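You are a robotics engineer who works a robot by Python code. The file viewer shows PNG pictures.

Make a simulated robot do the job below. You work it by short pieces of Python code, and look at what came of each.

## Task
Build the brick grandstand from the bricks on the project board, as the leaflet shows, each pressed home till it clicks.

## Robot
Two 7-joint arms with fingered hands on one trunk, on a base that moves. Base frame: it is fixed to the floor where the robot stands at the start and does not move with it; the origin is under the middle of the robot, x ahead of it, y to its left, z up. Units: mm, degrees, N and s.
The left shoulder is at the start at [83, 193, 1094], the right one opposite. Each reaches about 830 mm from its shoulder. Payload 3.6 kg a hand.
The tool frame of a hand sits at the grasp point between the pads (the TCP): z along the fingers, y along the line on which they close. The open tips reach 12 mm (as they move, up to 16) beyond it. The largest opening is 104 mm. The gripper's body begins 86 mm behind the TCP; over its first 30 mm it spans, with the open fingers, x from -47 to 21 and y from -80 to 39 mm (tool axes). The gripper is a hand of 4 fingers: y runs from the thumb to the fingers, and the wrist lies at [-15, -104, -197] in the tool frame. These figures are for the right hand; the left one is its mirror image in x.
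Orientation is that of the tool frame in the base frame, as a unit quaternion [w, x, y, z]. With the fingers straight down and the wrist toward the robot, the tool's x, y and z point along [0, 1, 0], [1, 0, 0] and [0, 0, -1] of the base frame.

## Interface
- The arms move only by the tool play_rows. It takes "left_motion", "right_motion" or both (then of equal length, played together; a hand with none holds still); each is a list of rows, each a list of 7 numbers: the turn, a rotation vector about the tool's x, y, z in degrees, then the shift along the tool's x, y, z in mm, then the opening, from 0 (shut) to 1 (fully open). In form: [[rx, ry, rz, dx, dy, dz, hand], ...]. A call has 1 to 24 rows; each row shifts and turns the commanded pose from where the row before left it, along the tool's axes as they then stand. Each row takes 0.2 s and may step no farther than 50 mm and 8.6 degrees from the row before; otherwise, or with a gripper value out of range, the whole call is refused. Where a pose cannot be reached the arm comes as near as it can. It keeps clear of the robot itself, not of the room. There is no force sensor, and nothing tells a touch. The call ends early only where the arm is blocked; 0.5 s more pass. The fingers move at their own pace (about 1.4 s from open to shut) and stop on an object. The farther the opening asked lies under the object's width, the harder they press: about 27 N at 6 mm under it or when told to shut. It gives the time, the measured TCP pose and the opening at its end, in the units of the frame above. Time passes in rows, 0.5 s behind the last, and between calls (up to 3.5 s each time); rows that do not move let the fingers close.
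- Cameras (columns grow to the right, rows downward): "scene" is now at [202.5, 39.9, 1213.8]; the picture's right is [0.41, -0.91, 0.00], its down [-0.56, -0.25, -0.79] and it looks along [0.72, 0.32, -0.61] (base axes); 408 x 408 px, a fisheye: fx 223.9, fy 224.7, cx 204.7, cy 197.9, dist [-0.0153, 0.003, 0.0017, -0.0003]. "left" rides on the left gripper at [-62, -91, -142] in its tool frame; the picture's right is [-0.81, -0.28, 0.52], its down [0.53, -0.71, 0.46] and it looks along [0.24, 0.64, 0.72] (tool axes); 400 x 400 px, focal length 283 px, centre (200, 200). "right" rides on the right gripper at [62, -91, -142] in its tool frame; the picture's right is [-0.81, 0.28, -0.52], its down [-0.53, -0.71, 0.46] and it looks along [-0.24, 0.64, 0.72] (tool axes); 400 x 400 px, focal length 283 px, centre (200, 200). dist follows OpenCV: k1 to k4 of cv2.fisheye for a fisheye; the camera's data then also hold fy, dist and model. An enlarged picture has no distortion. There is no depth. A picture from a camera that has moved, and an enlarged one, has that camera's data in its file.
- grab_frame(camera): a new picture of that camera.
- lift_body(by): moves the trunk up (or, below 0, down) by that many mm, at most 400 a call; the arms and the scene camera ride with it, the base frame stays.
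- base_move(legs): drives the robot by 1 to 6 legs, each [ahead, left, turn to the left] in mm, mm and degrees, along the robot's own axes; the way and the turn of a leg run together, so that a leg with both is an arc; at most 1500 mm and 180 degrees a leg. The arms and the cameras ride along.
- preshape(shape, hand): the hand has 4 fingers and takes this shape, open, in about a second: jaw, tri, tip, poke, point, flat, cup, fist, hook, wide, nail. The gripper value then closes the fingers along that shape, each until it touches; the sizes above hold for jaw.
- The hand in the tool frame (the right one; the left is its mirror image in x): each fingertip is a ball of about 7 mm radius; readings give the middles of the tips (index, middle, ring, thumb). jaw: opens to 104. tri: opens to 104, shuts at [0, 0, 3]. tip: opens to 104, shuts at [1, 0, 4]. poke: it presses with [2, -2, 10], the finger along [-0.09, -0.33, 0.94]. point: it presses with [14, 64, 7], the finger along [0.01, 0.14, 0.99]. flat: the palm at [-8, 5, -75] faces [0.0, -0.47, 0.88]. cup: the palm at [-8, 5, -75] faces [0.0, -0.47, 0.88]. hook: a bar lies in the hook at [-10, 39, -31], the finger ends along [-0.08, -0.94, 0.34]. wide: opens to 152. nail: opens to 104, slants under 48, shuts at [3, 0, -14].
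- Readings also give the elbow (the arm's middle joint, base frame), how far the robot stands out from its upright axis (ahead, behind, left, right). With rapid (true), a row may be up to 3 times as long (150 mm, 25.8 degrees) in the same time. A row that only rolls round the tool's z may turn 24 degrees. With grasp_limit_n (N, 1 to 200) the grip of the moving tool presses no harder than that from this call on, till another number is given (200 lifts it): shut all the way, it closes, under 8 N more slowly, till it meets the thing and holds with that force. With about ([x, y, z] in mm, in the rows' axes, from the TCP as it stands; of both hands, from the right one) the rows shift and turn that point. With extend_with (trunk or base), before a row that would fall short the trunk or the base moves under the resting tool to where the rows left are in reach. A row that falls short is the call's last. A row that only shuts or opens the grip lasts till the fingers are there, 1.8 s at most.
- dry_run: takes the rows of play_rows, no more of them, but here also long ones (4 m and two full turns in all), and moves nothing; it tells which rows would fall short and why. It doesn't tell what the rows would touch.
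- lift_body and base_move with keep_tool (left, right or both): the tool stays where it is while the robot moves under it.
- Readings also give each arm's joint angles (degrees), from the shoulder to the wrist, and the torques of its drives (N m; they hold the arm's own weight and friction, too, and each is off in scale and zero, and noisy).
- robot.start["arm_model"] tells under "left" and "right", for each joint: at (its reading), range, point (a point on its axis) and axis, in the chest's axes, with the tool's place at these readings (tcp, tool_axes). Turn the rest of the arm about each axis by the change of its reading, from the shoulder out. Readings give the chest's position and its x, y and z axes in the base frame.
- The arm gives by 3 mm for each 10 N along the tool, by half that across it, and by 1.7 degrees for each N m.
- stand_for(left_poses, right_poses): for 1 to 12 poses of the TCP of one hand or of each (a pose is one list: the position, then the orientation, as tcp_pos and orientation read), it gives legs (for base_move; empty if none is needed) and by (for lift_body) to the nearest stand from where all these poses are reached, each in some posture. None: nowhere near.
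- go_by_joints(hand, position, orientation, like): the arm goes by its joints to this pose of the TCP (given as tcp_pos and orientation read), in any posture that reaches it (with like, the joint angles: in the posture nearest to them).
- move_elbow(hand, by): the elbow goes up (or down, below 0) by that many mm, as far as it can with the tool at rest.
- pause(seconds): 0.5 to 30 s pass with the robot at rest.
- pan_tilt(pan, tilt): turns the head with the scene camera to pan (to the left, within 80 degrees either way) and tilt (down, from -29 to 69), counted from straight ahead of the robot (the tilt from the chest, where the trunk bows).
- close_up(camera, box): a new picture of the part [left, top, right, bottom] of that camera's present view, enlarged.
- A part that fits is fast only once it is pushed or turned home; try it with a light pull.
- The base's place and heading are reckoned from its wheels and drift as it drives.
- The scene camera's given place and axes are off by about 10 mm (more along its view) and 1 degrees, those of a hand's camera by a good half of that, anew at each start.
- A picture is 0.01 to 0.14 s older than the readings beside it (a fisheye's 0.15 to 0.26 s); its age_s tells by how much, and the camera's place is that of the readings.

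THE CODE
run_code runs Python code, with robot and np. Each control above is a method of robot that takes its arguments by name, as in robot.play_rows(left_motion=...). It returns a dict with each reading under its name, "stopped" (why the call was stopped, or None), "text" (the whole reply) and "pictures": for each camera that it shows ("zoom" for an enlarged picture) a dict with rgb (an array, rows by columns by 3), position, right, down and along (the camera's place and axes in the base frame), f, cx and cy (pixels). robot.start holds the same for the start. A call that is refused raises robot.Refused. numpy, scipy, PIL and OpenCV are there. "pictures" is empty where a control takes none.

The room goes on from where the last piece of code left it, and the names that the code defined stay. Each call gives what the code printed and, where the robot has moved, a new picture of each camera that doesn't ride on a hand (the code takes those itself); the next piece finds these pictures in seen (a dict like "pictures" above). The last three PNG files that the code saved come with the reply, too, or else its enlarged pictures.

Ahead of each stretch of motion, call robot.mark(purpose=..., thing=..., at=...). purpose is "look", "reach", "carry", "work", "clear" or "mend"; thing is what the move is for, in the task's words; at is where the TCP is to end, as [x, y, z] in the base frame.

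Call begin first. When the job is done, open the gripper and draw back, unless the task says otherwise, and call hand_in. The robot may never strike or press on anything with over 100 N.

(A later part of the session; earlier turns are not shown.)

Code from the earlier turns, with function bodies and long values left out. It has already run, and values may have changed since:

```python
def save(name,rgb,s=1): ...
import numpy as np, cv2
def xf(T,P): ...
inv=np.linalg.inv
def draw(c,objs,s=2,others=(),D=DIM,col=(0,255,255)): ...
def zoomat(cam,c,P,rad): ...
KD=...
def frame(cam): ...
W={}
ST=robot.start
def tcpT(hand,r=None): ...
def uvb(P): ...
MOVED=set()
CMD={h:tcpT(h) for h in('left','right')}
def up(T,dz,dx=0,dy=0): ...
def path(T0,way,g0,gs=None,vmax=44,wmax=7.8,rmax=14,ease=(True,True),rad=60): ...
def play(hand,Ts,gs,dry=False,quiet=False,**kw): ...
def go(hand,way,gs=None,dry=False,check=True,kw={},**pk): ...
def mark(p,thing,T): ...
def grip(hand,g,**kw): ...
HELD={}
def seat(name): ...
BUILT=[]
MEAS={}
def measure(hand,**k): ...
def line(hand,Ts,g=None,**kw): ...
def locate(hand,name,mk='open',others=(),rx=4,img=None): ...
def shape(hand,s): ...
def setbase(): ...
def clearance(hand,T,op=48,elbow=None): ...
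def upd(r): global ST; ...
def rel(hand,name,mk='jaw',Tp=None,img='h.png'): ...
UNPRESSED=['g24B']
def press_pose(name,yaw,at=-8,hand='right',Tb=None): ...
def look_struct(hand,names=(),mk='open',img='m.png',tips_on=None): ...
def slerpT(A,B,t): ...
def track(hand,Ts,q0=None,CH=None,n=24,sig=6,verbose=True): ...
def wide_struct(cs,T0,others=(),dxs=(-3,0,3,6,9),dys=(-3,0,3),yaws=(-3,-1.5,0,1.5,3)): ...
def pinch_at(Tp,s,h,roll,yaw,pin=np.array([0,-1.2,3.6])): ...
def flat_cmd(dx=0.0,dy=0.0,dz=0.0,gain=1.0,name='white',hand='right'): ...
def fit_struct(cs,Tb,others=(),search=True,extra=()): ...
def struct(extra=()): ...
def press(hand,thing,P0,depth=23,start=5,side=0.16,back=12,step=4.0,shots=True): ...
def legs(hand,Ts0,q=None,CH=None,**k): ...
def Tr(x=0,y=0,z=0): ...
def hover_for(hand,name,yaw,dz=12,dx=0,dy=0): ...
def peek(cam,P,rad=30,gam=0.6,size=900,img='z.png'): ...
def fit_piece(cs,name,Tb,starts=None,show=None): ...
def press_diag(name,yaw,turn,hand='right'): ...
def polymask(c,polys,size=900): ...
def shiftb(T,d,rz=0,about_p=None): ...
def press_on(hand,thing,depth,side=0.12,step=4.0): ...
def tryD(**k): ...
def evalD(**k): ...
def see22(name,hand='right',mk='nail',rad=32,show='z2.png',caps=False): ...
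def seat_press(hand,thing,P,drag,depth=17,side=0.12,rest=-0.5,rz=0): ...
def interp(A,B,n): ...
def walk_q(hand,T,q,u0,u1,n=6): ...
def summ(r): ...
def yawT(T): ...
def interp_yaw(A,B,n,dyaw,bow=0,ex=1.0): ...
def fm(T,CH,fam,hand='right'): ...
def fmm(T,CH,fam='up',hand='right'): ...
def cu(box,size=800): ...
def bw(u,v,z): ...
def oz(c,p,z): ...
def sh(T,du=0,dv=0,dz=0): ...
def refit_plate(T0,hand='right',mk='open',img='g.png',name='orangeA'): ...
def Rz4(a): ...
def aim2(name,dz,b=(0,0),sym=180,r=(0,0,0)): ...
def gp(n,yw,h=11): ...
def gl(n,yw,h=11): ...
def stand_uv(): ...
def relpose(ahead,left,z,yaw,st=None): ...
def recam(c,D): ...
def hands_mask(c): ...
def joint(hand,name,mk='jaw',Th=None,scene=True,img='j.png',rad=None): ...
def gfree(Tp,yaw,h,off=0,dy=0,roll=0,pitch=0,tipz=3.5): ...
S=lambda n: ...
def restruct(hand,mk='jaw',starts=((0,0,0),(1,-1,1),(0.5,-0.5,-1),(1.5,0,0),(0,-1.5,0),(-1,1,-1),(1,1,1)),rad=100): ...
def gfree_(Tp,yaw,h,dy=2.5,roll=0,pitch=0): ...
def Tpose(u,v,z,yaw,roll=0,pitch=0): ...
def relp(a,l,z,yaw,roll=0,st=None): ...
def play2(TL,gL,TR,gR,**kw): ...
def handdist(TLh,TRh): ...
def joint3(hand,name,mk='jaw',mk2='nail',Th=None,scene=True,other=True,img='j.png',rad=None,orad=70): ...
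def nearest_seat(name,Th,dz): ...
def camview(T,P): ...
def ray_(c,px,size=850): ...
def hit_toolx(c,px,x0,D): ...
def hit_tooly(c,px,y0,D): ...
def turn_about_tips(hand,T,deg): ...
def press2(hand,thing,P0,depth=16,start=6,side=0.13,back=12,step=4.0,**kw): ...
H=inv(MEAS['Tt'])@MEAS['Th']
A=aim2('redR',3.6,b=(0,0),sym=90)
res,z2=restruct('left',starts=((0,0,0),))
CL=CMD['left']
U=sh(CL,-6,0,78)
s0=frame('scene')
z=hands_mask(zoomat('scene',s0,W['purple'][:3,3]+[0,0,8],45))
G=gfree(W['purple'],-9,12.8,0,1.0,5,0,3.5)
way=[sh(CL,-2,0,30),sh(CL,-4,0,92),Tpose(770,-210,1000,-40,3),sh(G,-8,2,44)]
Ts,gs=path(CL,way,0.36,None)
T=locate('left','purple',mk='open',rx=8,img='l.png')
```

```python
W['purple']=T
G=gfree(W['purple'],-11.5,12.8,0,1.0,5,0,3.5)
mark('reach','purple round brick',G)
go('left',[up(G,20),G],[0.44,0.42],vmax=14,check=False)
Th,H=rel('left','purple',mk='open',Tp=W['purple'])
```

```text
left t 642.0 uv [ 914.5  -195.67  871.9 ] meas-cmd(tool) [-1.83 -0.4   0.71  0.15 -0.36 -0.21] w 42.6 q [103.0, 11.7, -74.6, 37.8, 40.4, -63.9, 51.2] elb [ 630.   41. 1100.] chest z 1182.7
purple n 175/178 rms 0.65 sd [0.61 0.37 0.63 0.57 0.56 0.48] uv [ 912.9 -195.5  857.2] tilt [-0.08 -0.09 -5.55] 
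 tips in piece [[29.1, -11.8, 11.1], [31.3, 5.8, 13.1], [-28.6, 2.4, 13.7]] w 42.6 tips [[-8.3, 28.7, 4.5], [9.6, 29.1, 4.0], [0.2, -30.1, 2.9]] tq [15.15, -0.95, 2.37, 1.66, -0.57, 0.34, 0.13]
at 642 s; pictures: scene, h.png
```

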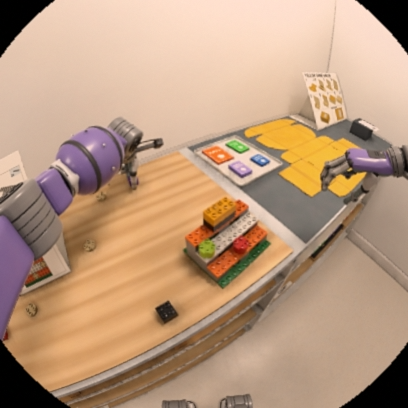

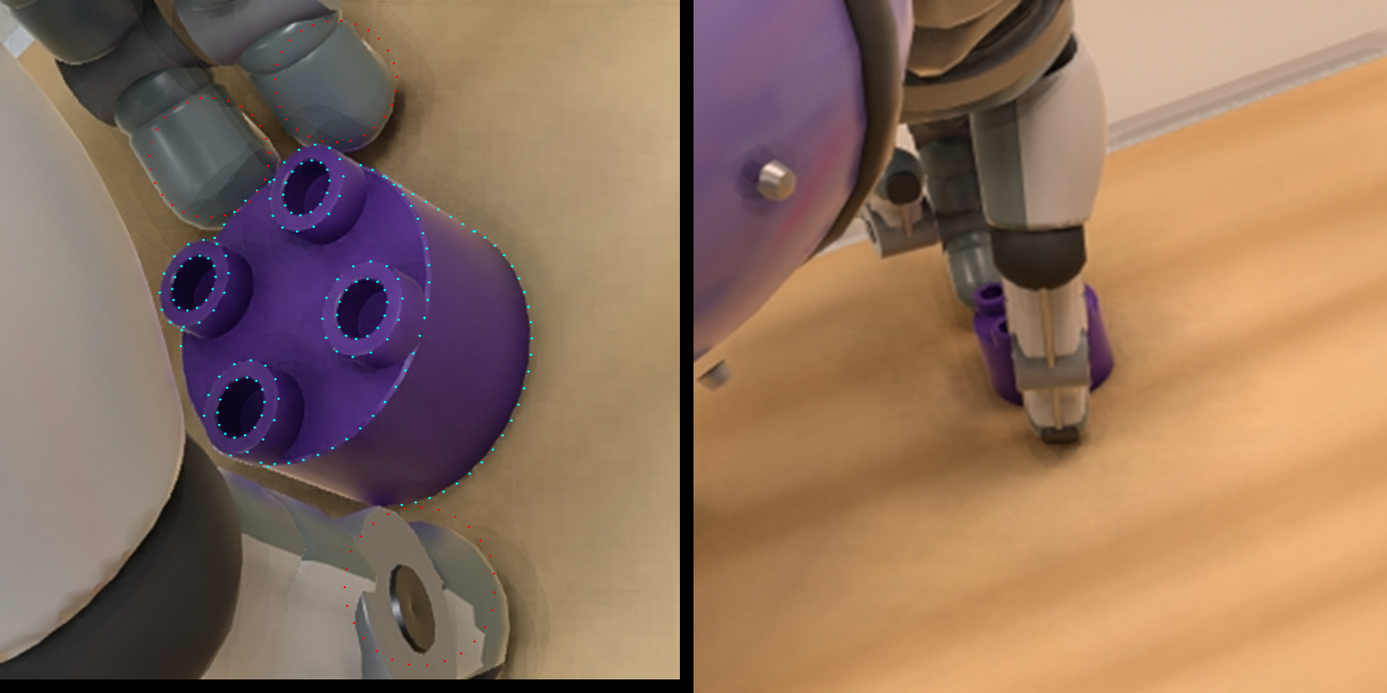

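```python
grip('left',0,grasp_limit_n=5)
upd(robot.pause(seconds=0.5)); print(ST['left_grip_width'],ST['left_fingertips'])
Th,H=rel('left','purple','jaw',Tp=Th,img='g.png'); HELD['left']=('purple',H); MOVED.add('purple')
tp=np.array(ST['left_fingertips']); assert 38<tp[:2,1].mean()-tp[3,1]<46
C0=CMD['left']; mark('carry','purple round brick',up(C0,32))
line('left',[sh(C0,-0.12*z,0,z) for z in (2,6,13,23,32)])
Th,H=rel('left','purple',Tp=tcpT('left')@H); HELD['left']=('purple',H)
```

```text
grip 22.8 [[-8.2, 20.1, 5.0], [7.9, 19.4, 3.9], [25.1, -5.6, -60.4], [-0.5, -21.1, 3.6]] None
22.8 [[-8.2, 20.1, 5.0], [7.9, 19.4, 3.9], [24.8, -6.2, -62.4], [-0.5, -21.1, 3.6]]
purple n 127/129 rms 0.68 sd [1.02 0.48 1.05 0.66 0.76 0.54] uv [ 914.  -195.4  857.6] tilt [ 0.66  0.78 -7.42] 
 tips in piece [[19.6, -10.0, 11.1], [19.9, 6.0, 13.3], [-21.0, 0.3, 12.5]] w 22.8 tips [[-8.2, 20.1, 5.0], [7.9, 19.4, 3.9], [-0.5, -21.1, 3.6]] tq [15.05, -0.42, 2.33, 1.94, -0.31, 0.24, 0.07]
left t 645.3 uv [ 911.52 -195.12  904.5 ] meas-cmd(tool) [-1.07  0.34  0.18  0.22 -0.28 -0.21] w 22.2 q [105.0, 14.0, -73.4, 43.4, 40.7, -68.9, 51.5] elb [ 635.   52. 1112.] chest z 1182.6
purple n 125/129 rms 0.66 sd [0.99 0.46 1.   0.58 0.75 0.53] uv [ 910.2 -193.1  889.6] tilt [ 1.62  1.22 -6.93] 
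 tips in piece [[19.3, -10.3, 11.6], [19.8, 5.7, 13.6], [-21.2, 0.3, 12.6]] w 22.2 tips [[-8.2, 20.1, 5.0], [7.9, 19.4, 3.9], [-0.5, -21.1, 3.6]] tq [17.23, -0.13, 3.35, 1.99, -0.61, 0.45, 0.14]
at 645 s; pictures: scene, g.png, h.png
```

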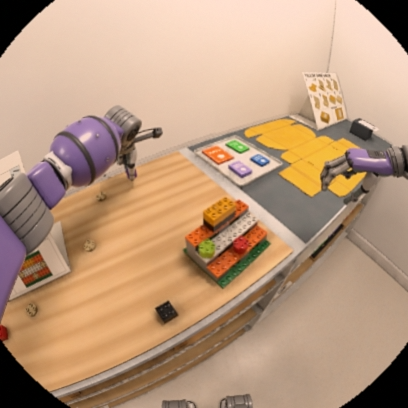

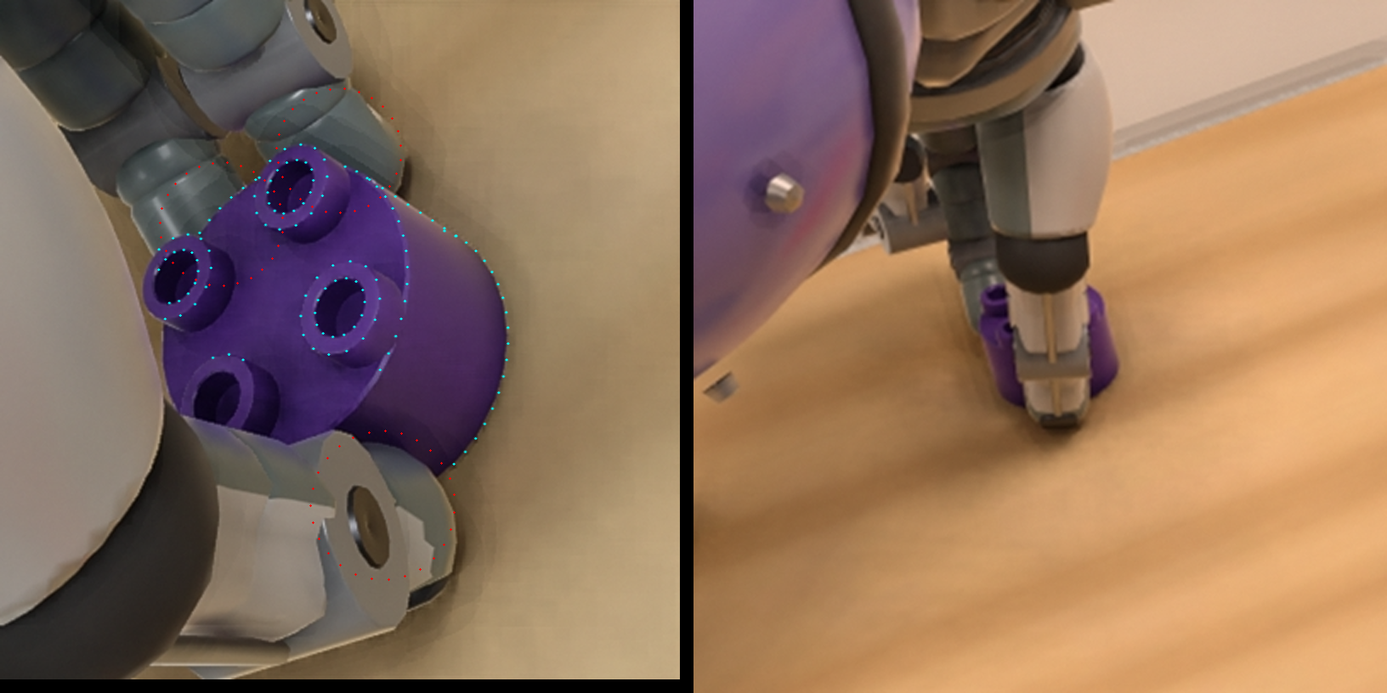

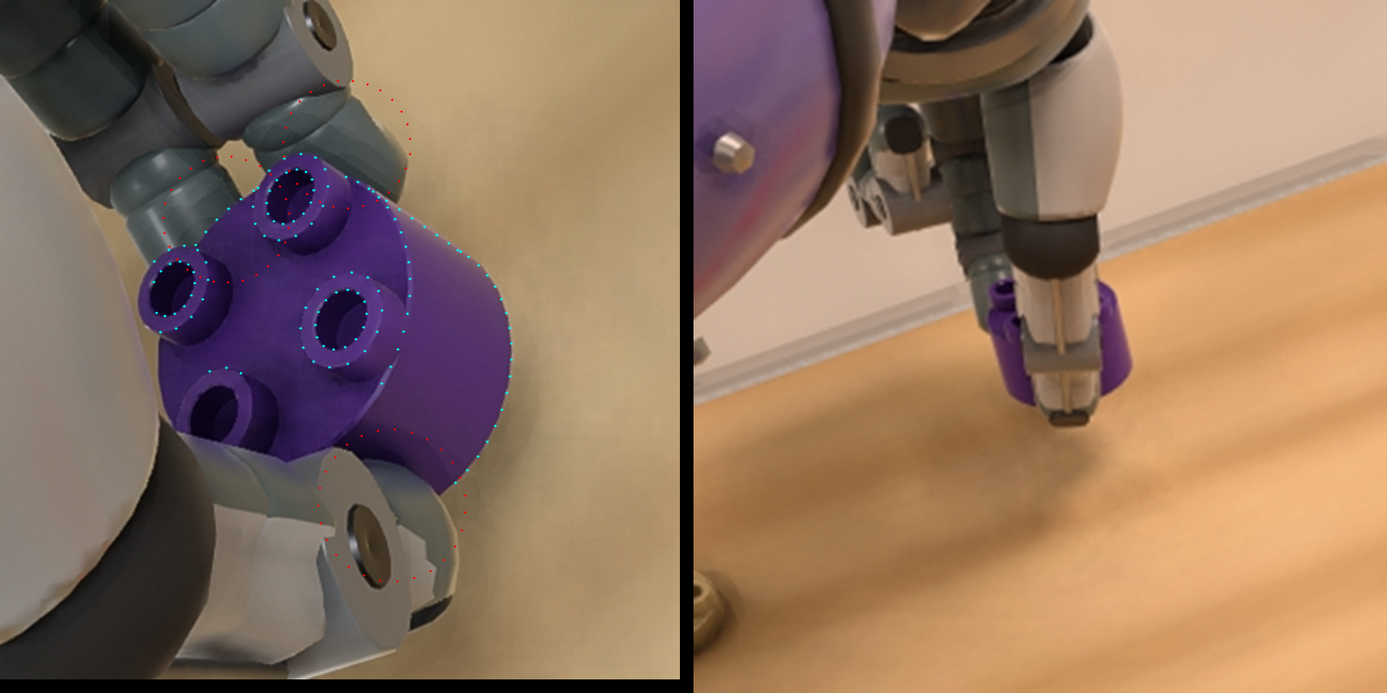

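```python
Hp=hover_for('left','purple',-88,dz=27,dx=-8); print(yawT(Hp),uvb(Hp[:3,3]))
way=[Tpose(830,-220,985,-30,5),Tpose(650,-320,1015,-72,5),sh(Hp,-3,-2,62),up(Hp,15),Hp]
Ts,gs=path(CMD['left'],way,0,None,vmax=36,rad=35); r=track('left',Ts,verbose=False); print(len(Ts),summ(r),min(handdist(T,CMD['right']) for T in Ts))
print([xf(inv(W['base']),T[None,:3,3])[0].round().tolist() for T in Ts[-10:]])
mark('carry','purple round brick',Hp)
go('left',way,None,vmax=36,rad=35)
measure('left',scene=False); setbase()
MEAS.pop('Ds',None); MEAS.pop('Do',None)
T=joint3('left','purple',mk='jaw',mk2='open',Th=MEAS['Tt']@H)
```

```text
-88.31357845189576 [[ 558.65 -343.58  952.85]]
16 m 32 step 9 err 0.0 102.33716153560559
[[183.0, -8.0, 140.0], [151.0, -21.0, 145.0], [118.0, -35.0, 150.0], [85.0, -47.0, 154.0], [51.0, -55.0, 156.0], [16.0, -61.0, 155.0], [-10.0, -65.0, 139.0], [-9.0, -64.0, 114.0], [-9.0, -64.0, 100.0], [-9.0, -64.0, 93.0]]
16 rows: every row is in reach
left t 649.0 uv [ 559.07 -345.14  952.5 ] meas-cmd(tool) [ 0.35  1.56  0.41 -0.25  0.1   0.23] w 23.3 q [102.5, 11.0, -75.7, 92.8, 58.7, -66.9, 21.3] elb [ 626.   43. 1098.] chest z 1182.6
held n 240/256 rms 0.73 sd [0.88 0.35 0.86 0.46 0.65 0.46] moved in hand [-0.5  -0.54  0.98  1.01 -1.45  1.39]
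struct n 1527/1699 rms 0.93 sd [0.08 0.09 0.14 0.07 0.1  0.06] vs map [ 1.16  1.08 -1.51 -0.04  0.03  0.03]
ERR hand cam [-10.99  -1.65  29.79  -1.64  -1.14   1.23]
scene struct n 4725/5083 rms 0.80 sd [0.06 0.1  0.13 0.04 0.05 0.03] [-1.6  0.6  3.5  0.1  0.   0.1]
other struct n 1405/1590 rms 0.98 sd [0.29 0.18 0.15 0.08 0.12 0.07] [-0.8 -1.1  1.   0.  -0.1 -0. ]
JOINT3 purple [-11.07  -1.63  29.86] [-1.72 -0.84  1.23] n 275/287 rms 0.91 sd [0.16 0.15 0.08 0.37 0.39 0.43]
at 649 s; pictures: scene, m.png, j.png
```

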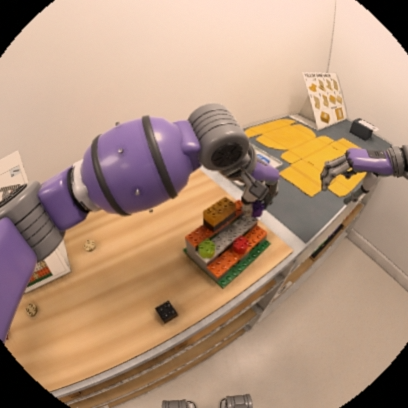

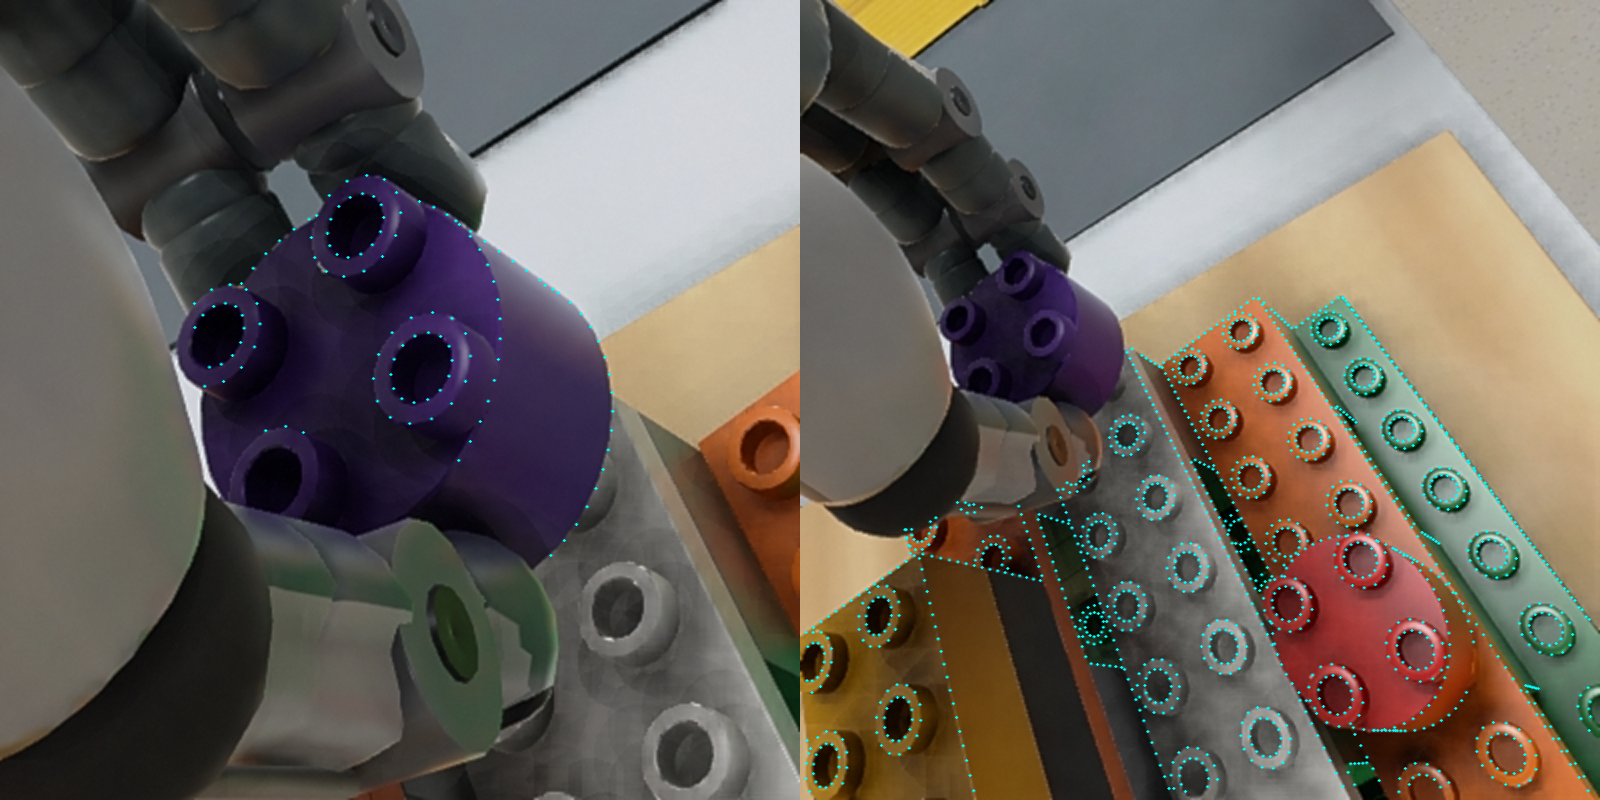

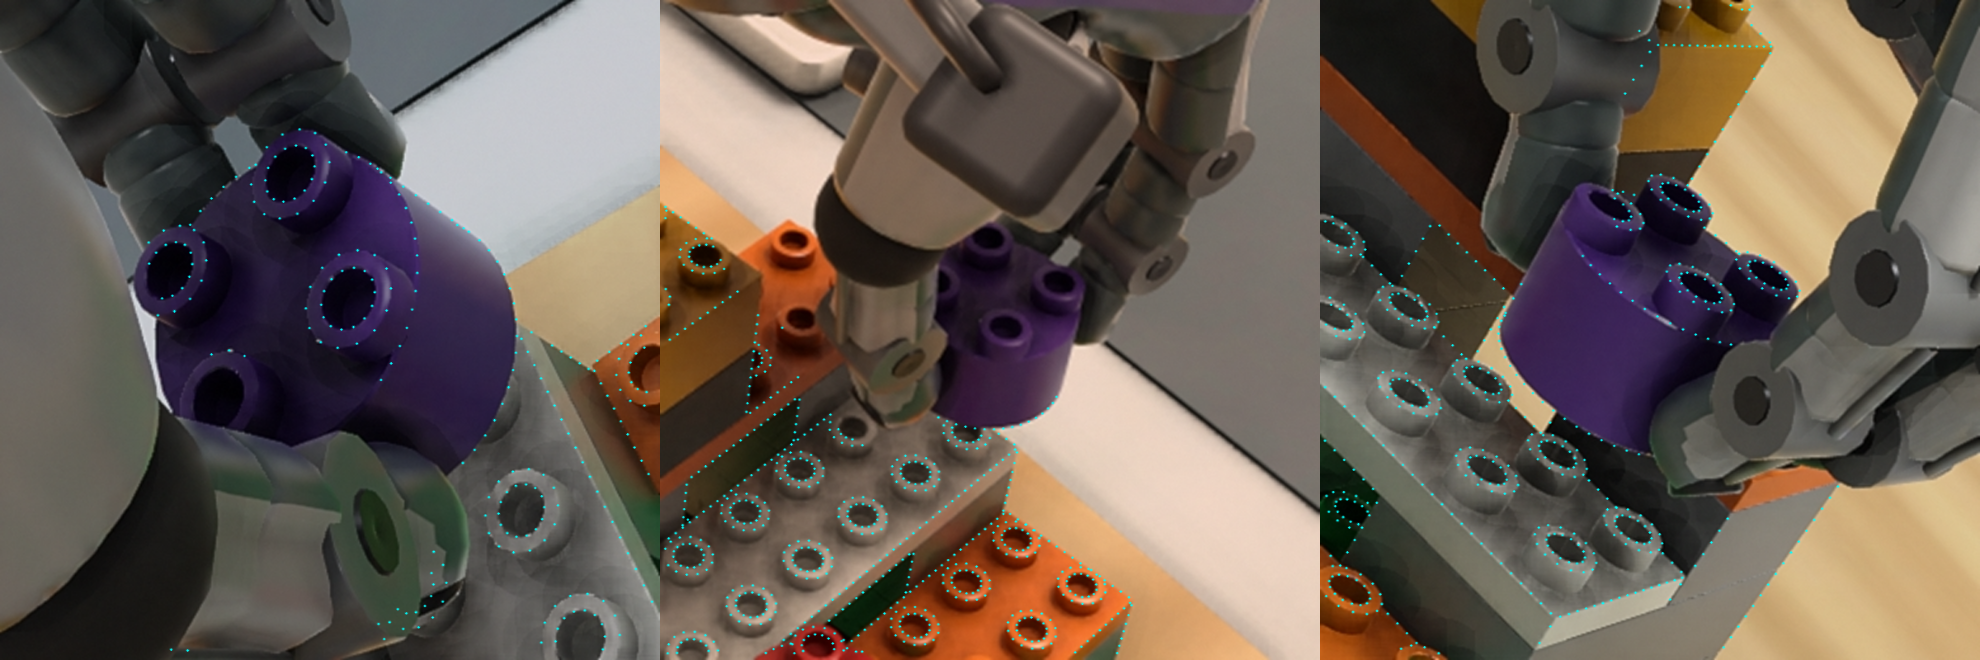

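```python
H=inv(MEAS['Tt'])@MEAS['Th']; HELD['left']=('purple',H)
A=aim2('purple',7,b=(-1.8,0),sym=90)
mark('carry','purple round brick',A)
line('left',[slerpT(CMD['left'],A,t) for t in (.25,.55,.8,.95,1)])
measure('left',scene=False); setbase()
T=joint3('left','purple',mk='jaw',mk2='open',Th=MEAS['Tt']@H)
```

```text
left t 650.1 uv [ 567.5  -342.53  931.2 ] meas-cmd(tool) [-0.43  1.05 -1.24 -0.32 -0.39 -0.1 ] w 22.0 q [100.7, 11.3, -76.0, 89.6, 60.7, -65.1, 17.0] elb [ 627.   41. 1087.] chest z 1182.6
held n 229/248 rms 0.83 sd [1.   0.42 1.03 0.55 0.75 0.46] moved in hand [-0.89  0.41  0.62  0.96 -0.47 -1.46]
struct n 1466/1611 rms 0.96 sd [0.08 0.09 0.14 0.07 0.1  0.06] vs map [-0.67 -0.6  -0.09  0.18  0.03  0.03]
ERR hand cam [-2.57  1.23  9.13 -0.72 -0.66 -1.35]
scene struct n 4577/4876 rms 0.80 sd [0.06 0.1  0.14 0.04 0.05 0.03] [-1.   1.1  3.6 -0.1  0.1  0.1]
other struct n 1316/1511 rms 1.04 sd [0.31 0.19 0.16 0.08 0.12 0.08] [-0.6 -0.8  1.4 -0.2  0.  -0.1]
JOINT3 purple [-2.7   0.12  8.19] [-1.68  0.49 -1.71] n 274/299 rms 0.80 sd [0.17 0.16 0.08 0.38 0.39 0.4 ]
at 650 s; pictures: scene, m.png, j.png
```

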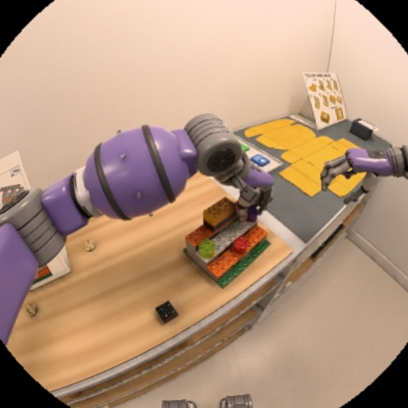

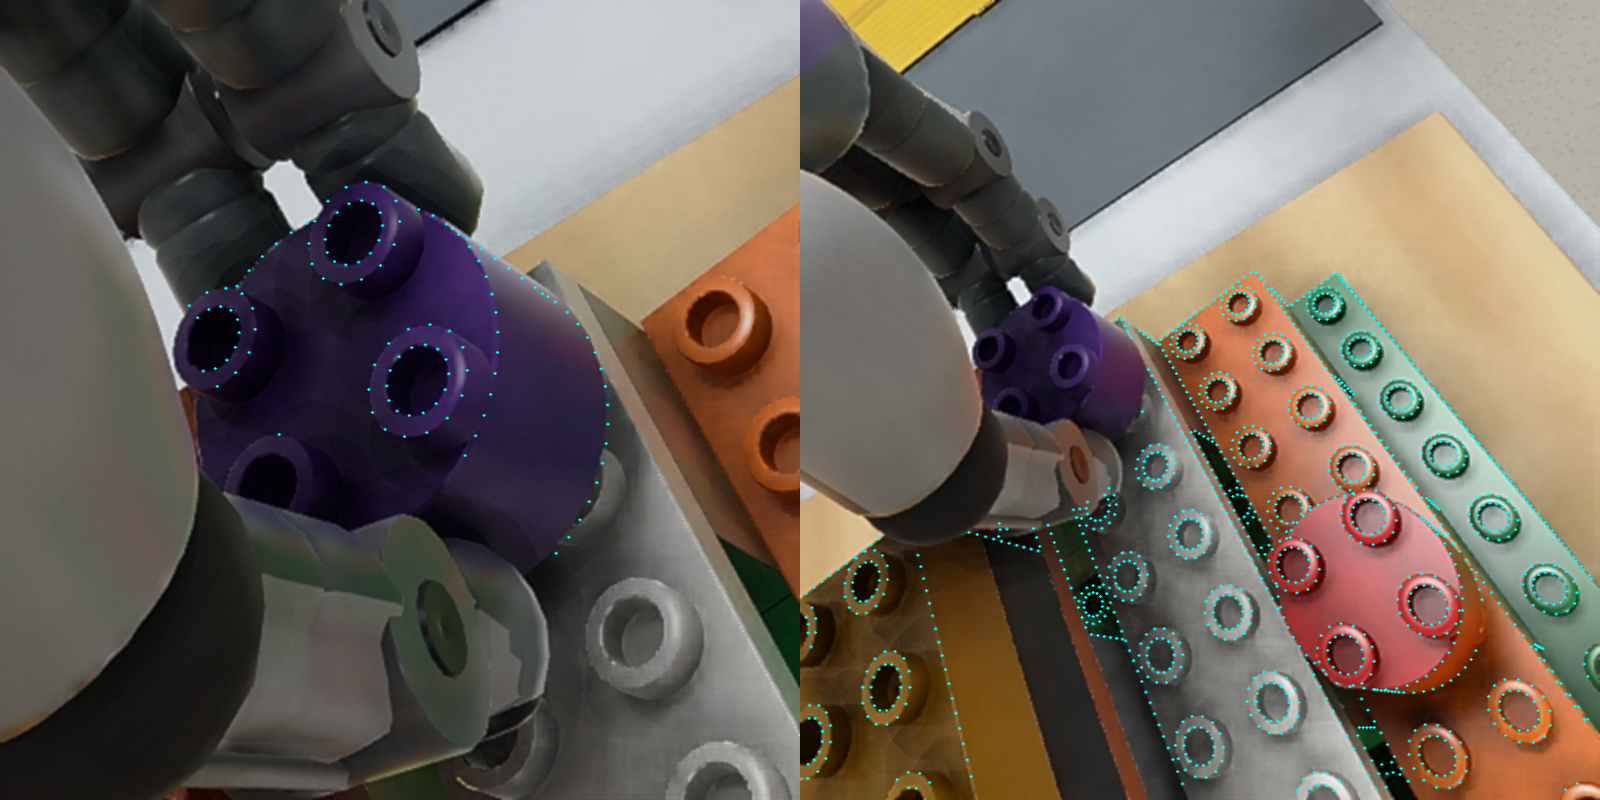

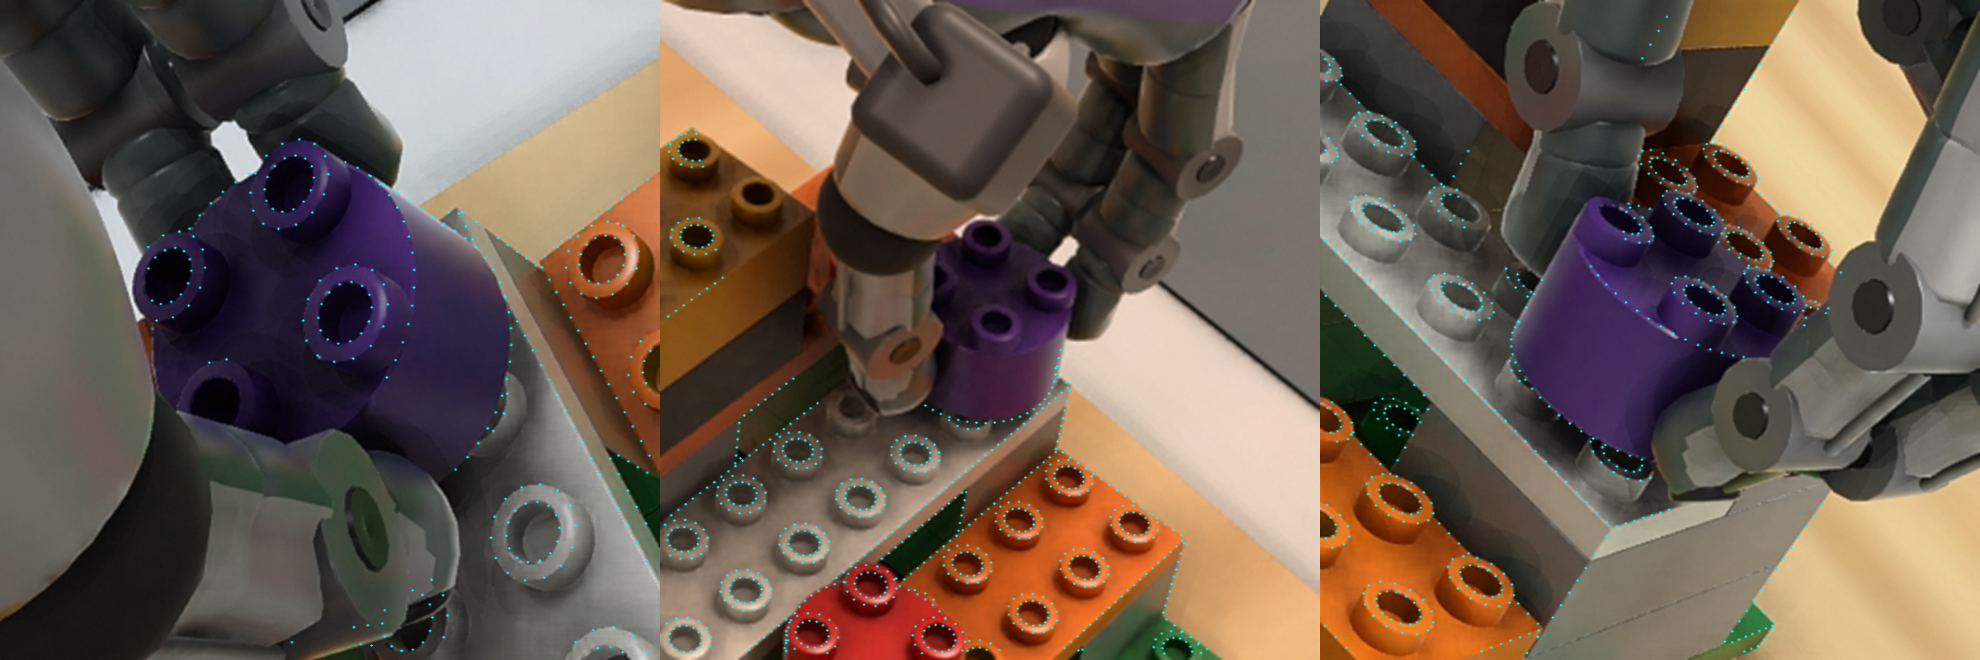

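```python
H=inv(MEAS['Tt'])@MEAS['Th']; HELD['left']=('purple',H)
A=aim2('purple',3.8,b=(-0.2,0),sym=90)
mark('carry','purple round brick',A)
line('left',[slerpT(CMD['left'],up(A,1.5),0.6),up(A,1.2),A])
measure('left',scene=False); setbase()
T=joint3('left','purple',mk='jaw',mk2='open',Th=MEAS['Tt']@H)
```

```text
left t 650.9 uv [ 568.87 -344.13  928.  ] meas-cmd(tool) [-1.46  2.31 -2.52  0.05 -0.26 -0.17] w 22.0 q [101.3, 10.0, -76.7, 88.0, 60.1, -66.9, 18.5] elb [ 621.   36. 1089.] chest z 1182.6
held n 235/252 rms 0.83 sd [0.87 0.4  0.94 0.65 0.74 0.46] moved in hand [-0.27  0.34  0.12  0.82  0.41  0.01]
struct n 1454/1618 rms 0.97 sd [0.08 0.09 0.14 0.07 0.1  0.06] vs map [-0.1  -1.61 -0.82 -0.04  0.01 -0.02]
ERR hand cam [ 0.21  0.19  3.92  0.79 -0.79  0.15]
scene struct n 4636/4961 rms 0.82 sd [0.06 0.1  0.14 0.04 0.05 0.03] [-0.9  2.9  4.4  0.2  0.1  0.1]
other struct n 1271/1476 rms 1.03 sd [0.33 0.2  0.17 0.08 0.13 0.08] [-0.5  0.7  2.2  0.   0.  -0. ]
JOINT3 purple [-0.15  0.06  3.87] [0.57 0.04 0.18] n 300/329 rms 0.91 sd [0.17 0.16 0.08 0.36 0.39 0.39]
at 651 s; pictures: scene, m.png, j.png
```

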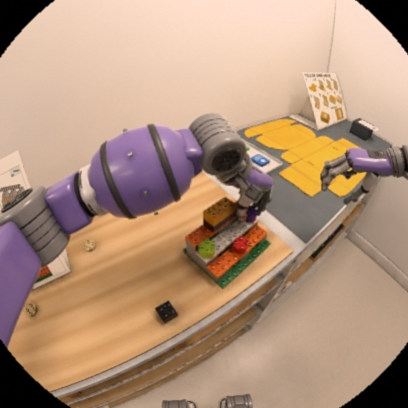

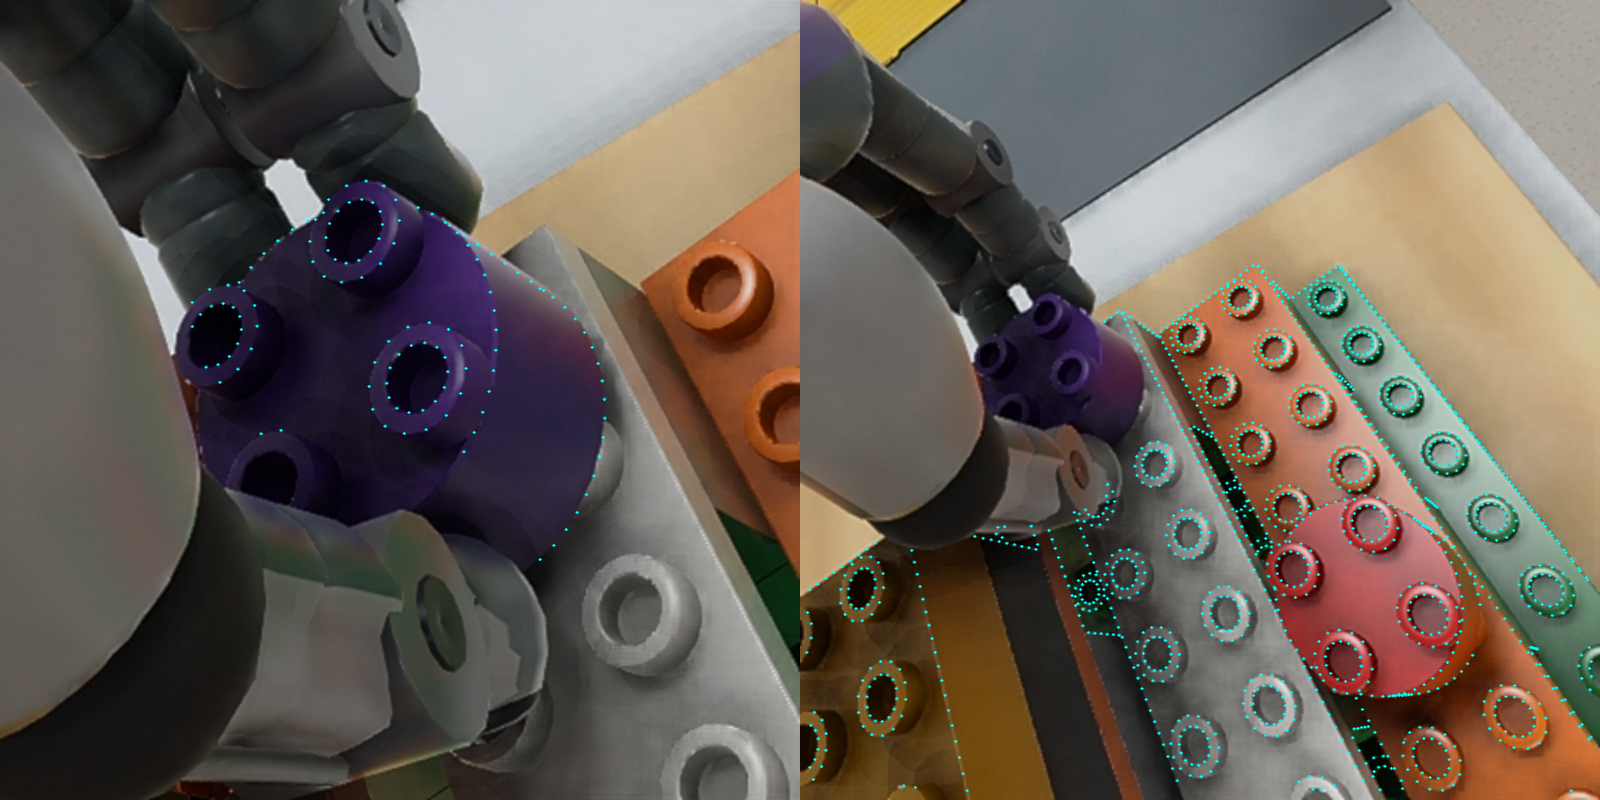

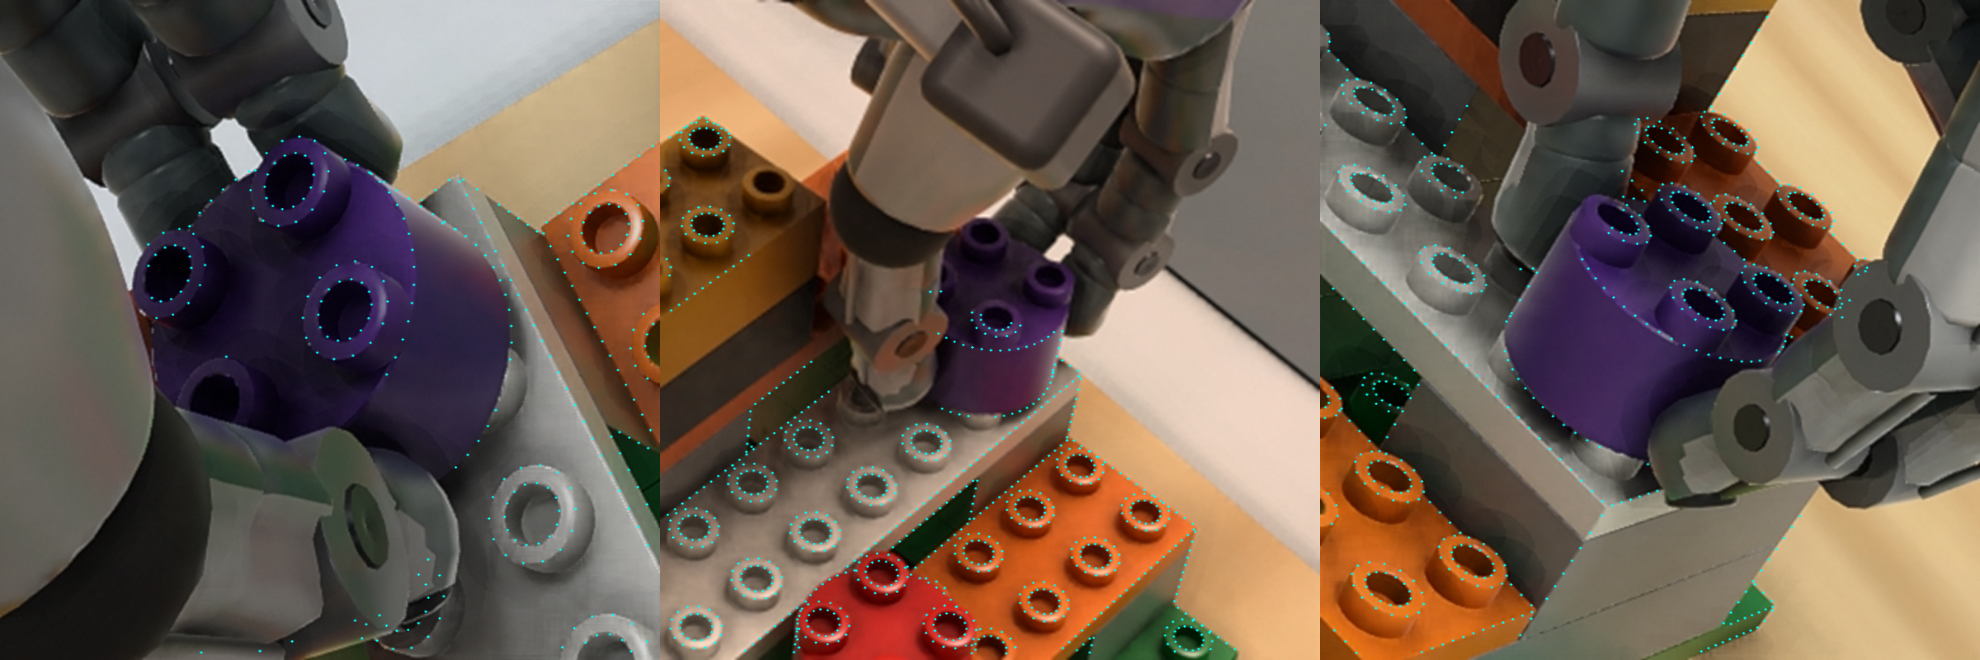

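```python
H=inv(MEAS['Tt'])@MEAS['Th']; HELD['left']=('purple',H)
A=CMD['left']; mark('work','purple round brick',up(A,-1.6))
line('left',[up(A,-1.6),up(A,-1.6)],quiet=True)
mark('clear','purple round brick',up(A,35))
play('left',[up(A,0.4)],[0.36],quiet=True); grip('left',0.36)
setbase(); BUILT.append('purple'); UNPRESSED.append('purple'); HELD.pop('left')
res,z2=restruct('left',starts=((0,0,0),)); MEAS['Tb']=res[0][1]; setbase()
T=joint3('left','purple',mk='jaw',mk2='open',Th=nearest_seat('purple',MEAS['Th'],3.6)); W['purple']=T
```

```text
grip 38.4 [[-7.3, 26.7, 4.2], [7.3, 26.1, 4.7], [25.1, -6.5, -56.2], [0.2, -26.9, 2.3]] None
(0, 0, 0) n 1356/1604 rms 1.09 sd [0.1  0.12 0.15 0.1  0.12 0.08] [0.79 1.83 1.91 0.   0.02 0.08]
scene struct n 4628/4936 rms 0.82 sd [0.06 0.1  0.14 0.04 0.05 0.03] [-1.6  0.7  2.6  0.2  0.1  0.1]
other struct n 1361/1546 rms 1.04 sd [0.31 0.18 0.16 0.08 0.12 0.08] [-0.9 -1.2  0.1  0.1 -0.  -0. ]
JOINT3 purple [0.08 0.11 3.32] [ 1.16 -0.03 -0.01] n 334/355 rms 0.90 sd [0.15 0.17 0.07 0.38 0.37 0.39]
at 653 s; pictures: scene, j.png
```

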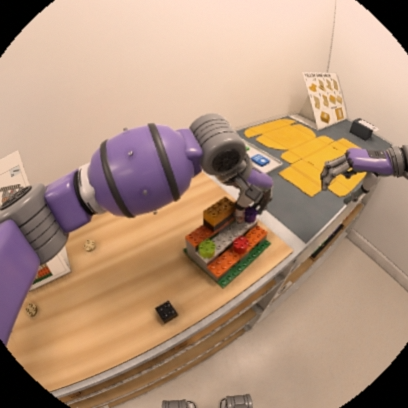

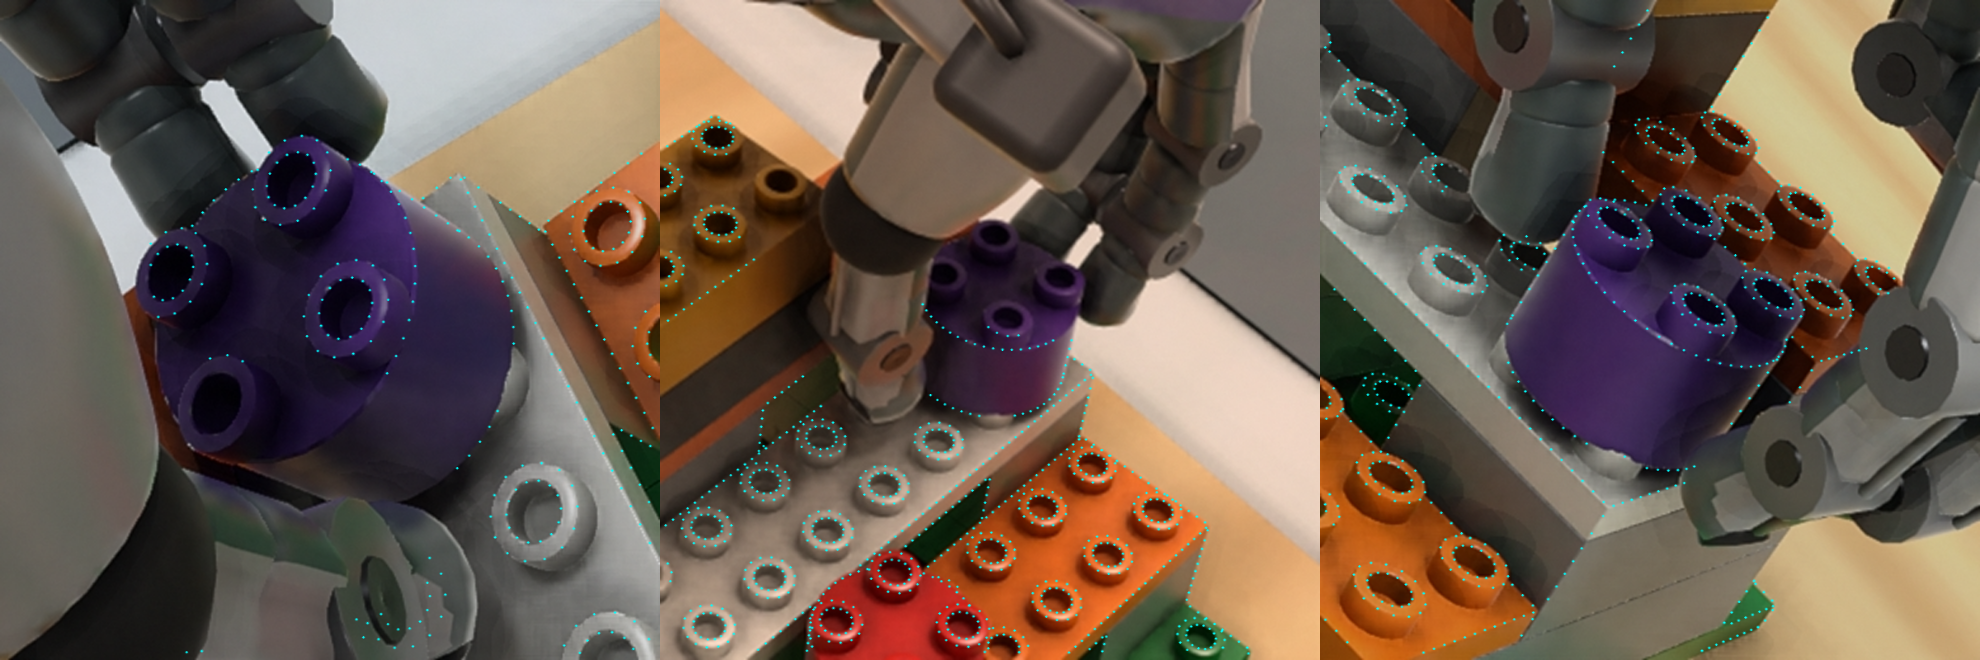

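```python
CL=CMD['left']
Pp=press_pose('purple',-84,at=0,hand='left'); print(yawT(Pp),xf(inv(W['base']),Pp[None,:3,3]))
U=up(Pp,42); U=sh(U,-5,0,0)
mark('clear','purple round brick',U)
go('left',[sh(CL,-1,0,25),U],[0.36,0.36],vmax=22,check=False)
shape('left','nail')
mark('reach','purple round brick',up(Pp,14))
play('left',[U]*5+[slerpT(U,up(Pp,14),t) for t in (0.2,0.5,0.8,1.0)],[0.02]*9,grasp_limit_n=20)
print(ST['left_fingertips'])
Tb=look_struct('left',[],mk='nail',tips_on='purple'); setbase()
T=joint3('left','purple',mk='nail',mk2='open',Th=nearest_seat('purple',W['purple'],3.4))
```

```text
-83.96379119693789 [[  2.5  -66.5   66.91]]
left t 654.3 uv [ 566.63 -344.87  969.2 ] meas-cmd(tool) [ 0.02  0.64 -1.36  0.05 -0.18 -0.1 ] w 38.4 q [103.4, 11.7, -73.8, 92.1, 60.3, -67.5, 25.0] elb [ 629.   42. 1104.] chest z 1182.4
nail 100.1 [[0.4, 54.5, 3.1], [9.4, -2.9, -44.8], [25.1, -6.5, -56.2], [1.5, -58.5, 2.7]] None
left t 662.3 uv [ 571.72 -345.06  939.9 ] meas-cmd(tool) [ 0.09  0.79 -0.05  0.02 -0.07  0.12] w 3.3 q [100.6, 12.1, -75.1, 91.0, 58.2, -64.9, 23.8] elb [ 624.   47. 1086.] chest z 1182.4
[[-4.3, 6.0, -15.4], [8.7, -3.9, -47.2], [25.1, -6.5, -56.2], [-3.4, -9.2, -16.0]]
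struct n 1272/1547 rms 1.07 sd [0.1  0.13 0.19 0.11 0.12 0.09] vs map [-0.42  0.42 -1.04  0.02  0.   -0.02] uv [ 561.61 -278.05  857.87] 6.02
tips [[-3.2, -8.8, 48.5], [-2.3, 6.4, 48.6]]
scene struct n 4871/5234 rms 0.80 sd [0.06 0.1  0.13 0.04 0.05 0.03] [-1.3  0.5  3.7  0.1  0.1  0.2]
other struct n 1316/1507 rms 1.00 sd [0.31 0.18 0.17 0.08 0.12 0.08] [-0.6 -1.5  1.3 -0.  -0.  -0. ]
JOINT3 purple [0.18 0.02 3.29] [ 1.09 -0.36 -0.07] n 396/477 rms 1.00 sd [0.15 0.15 0.08 0.36 0.37 0.44]
at 662 s; pictures: scene, m.png, j.png
```

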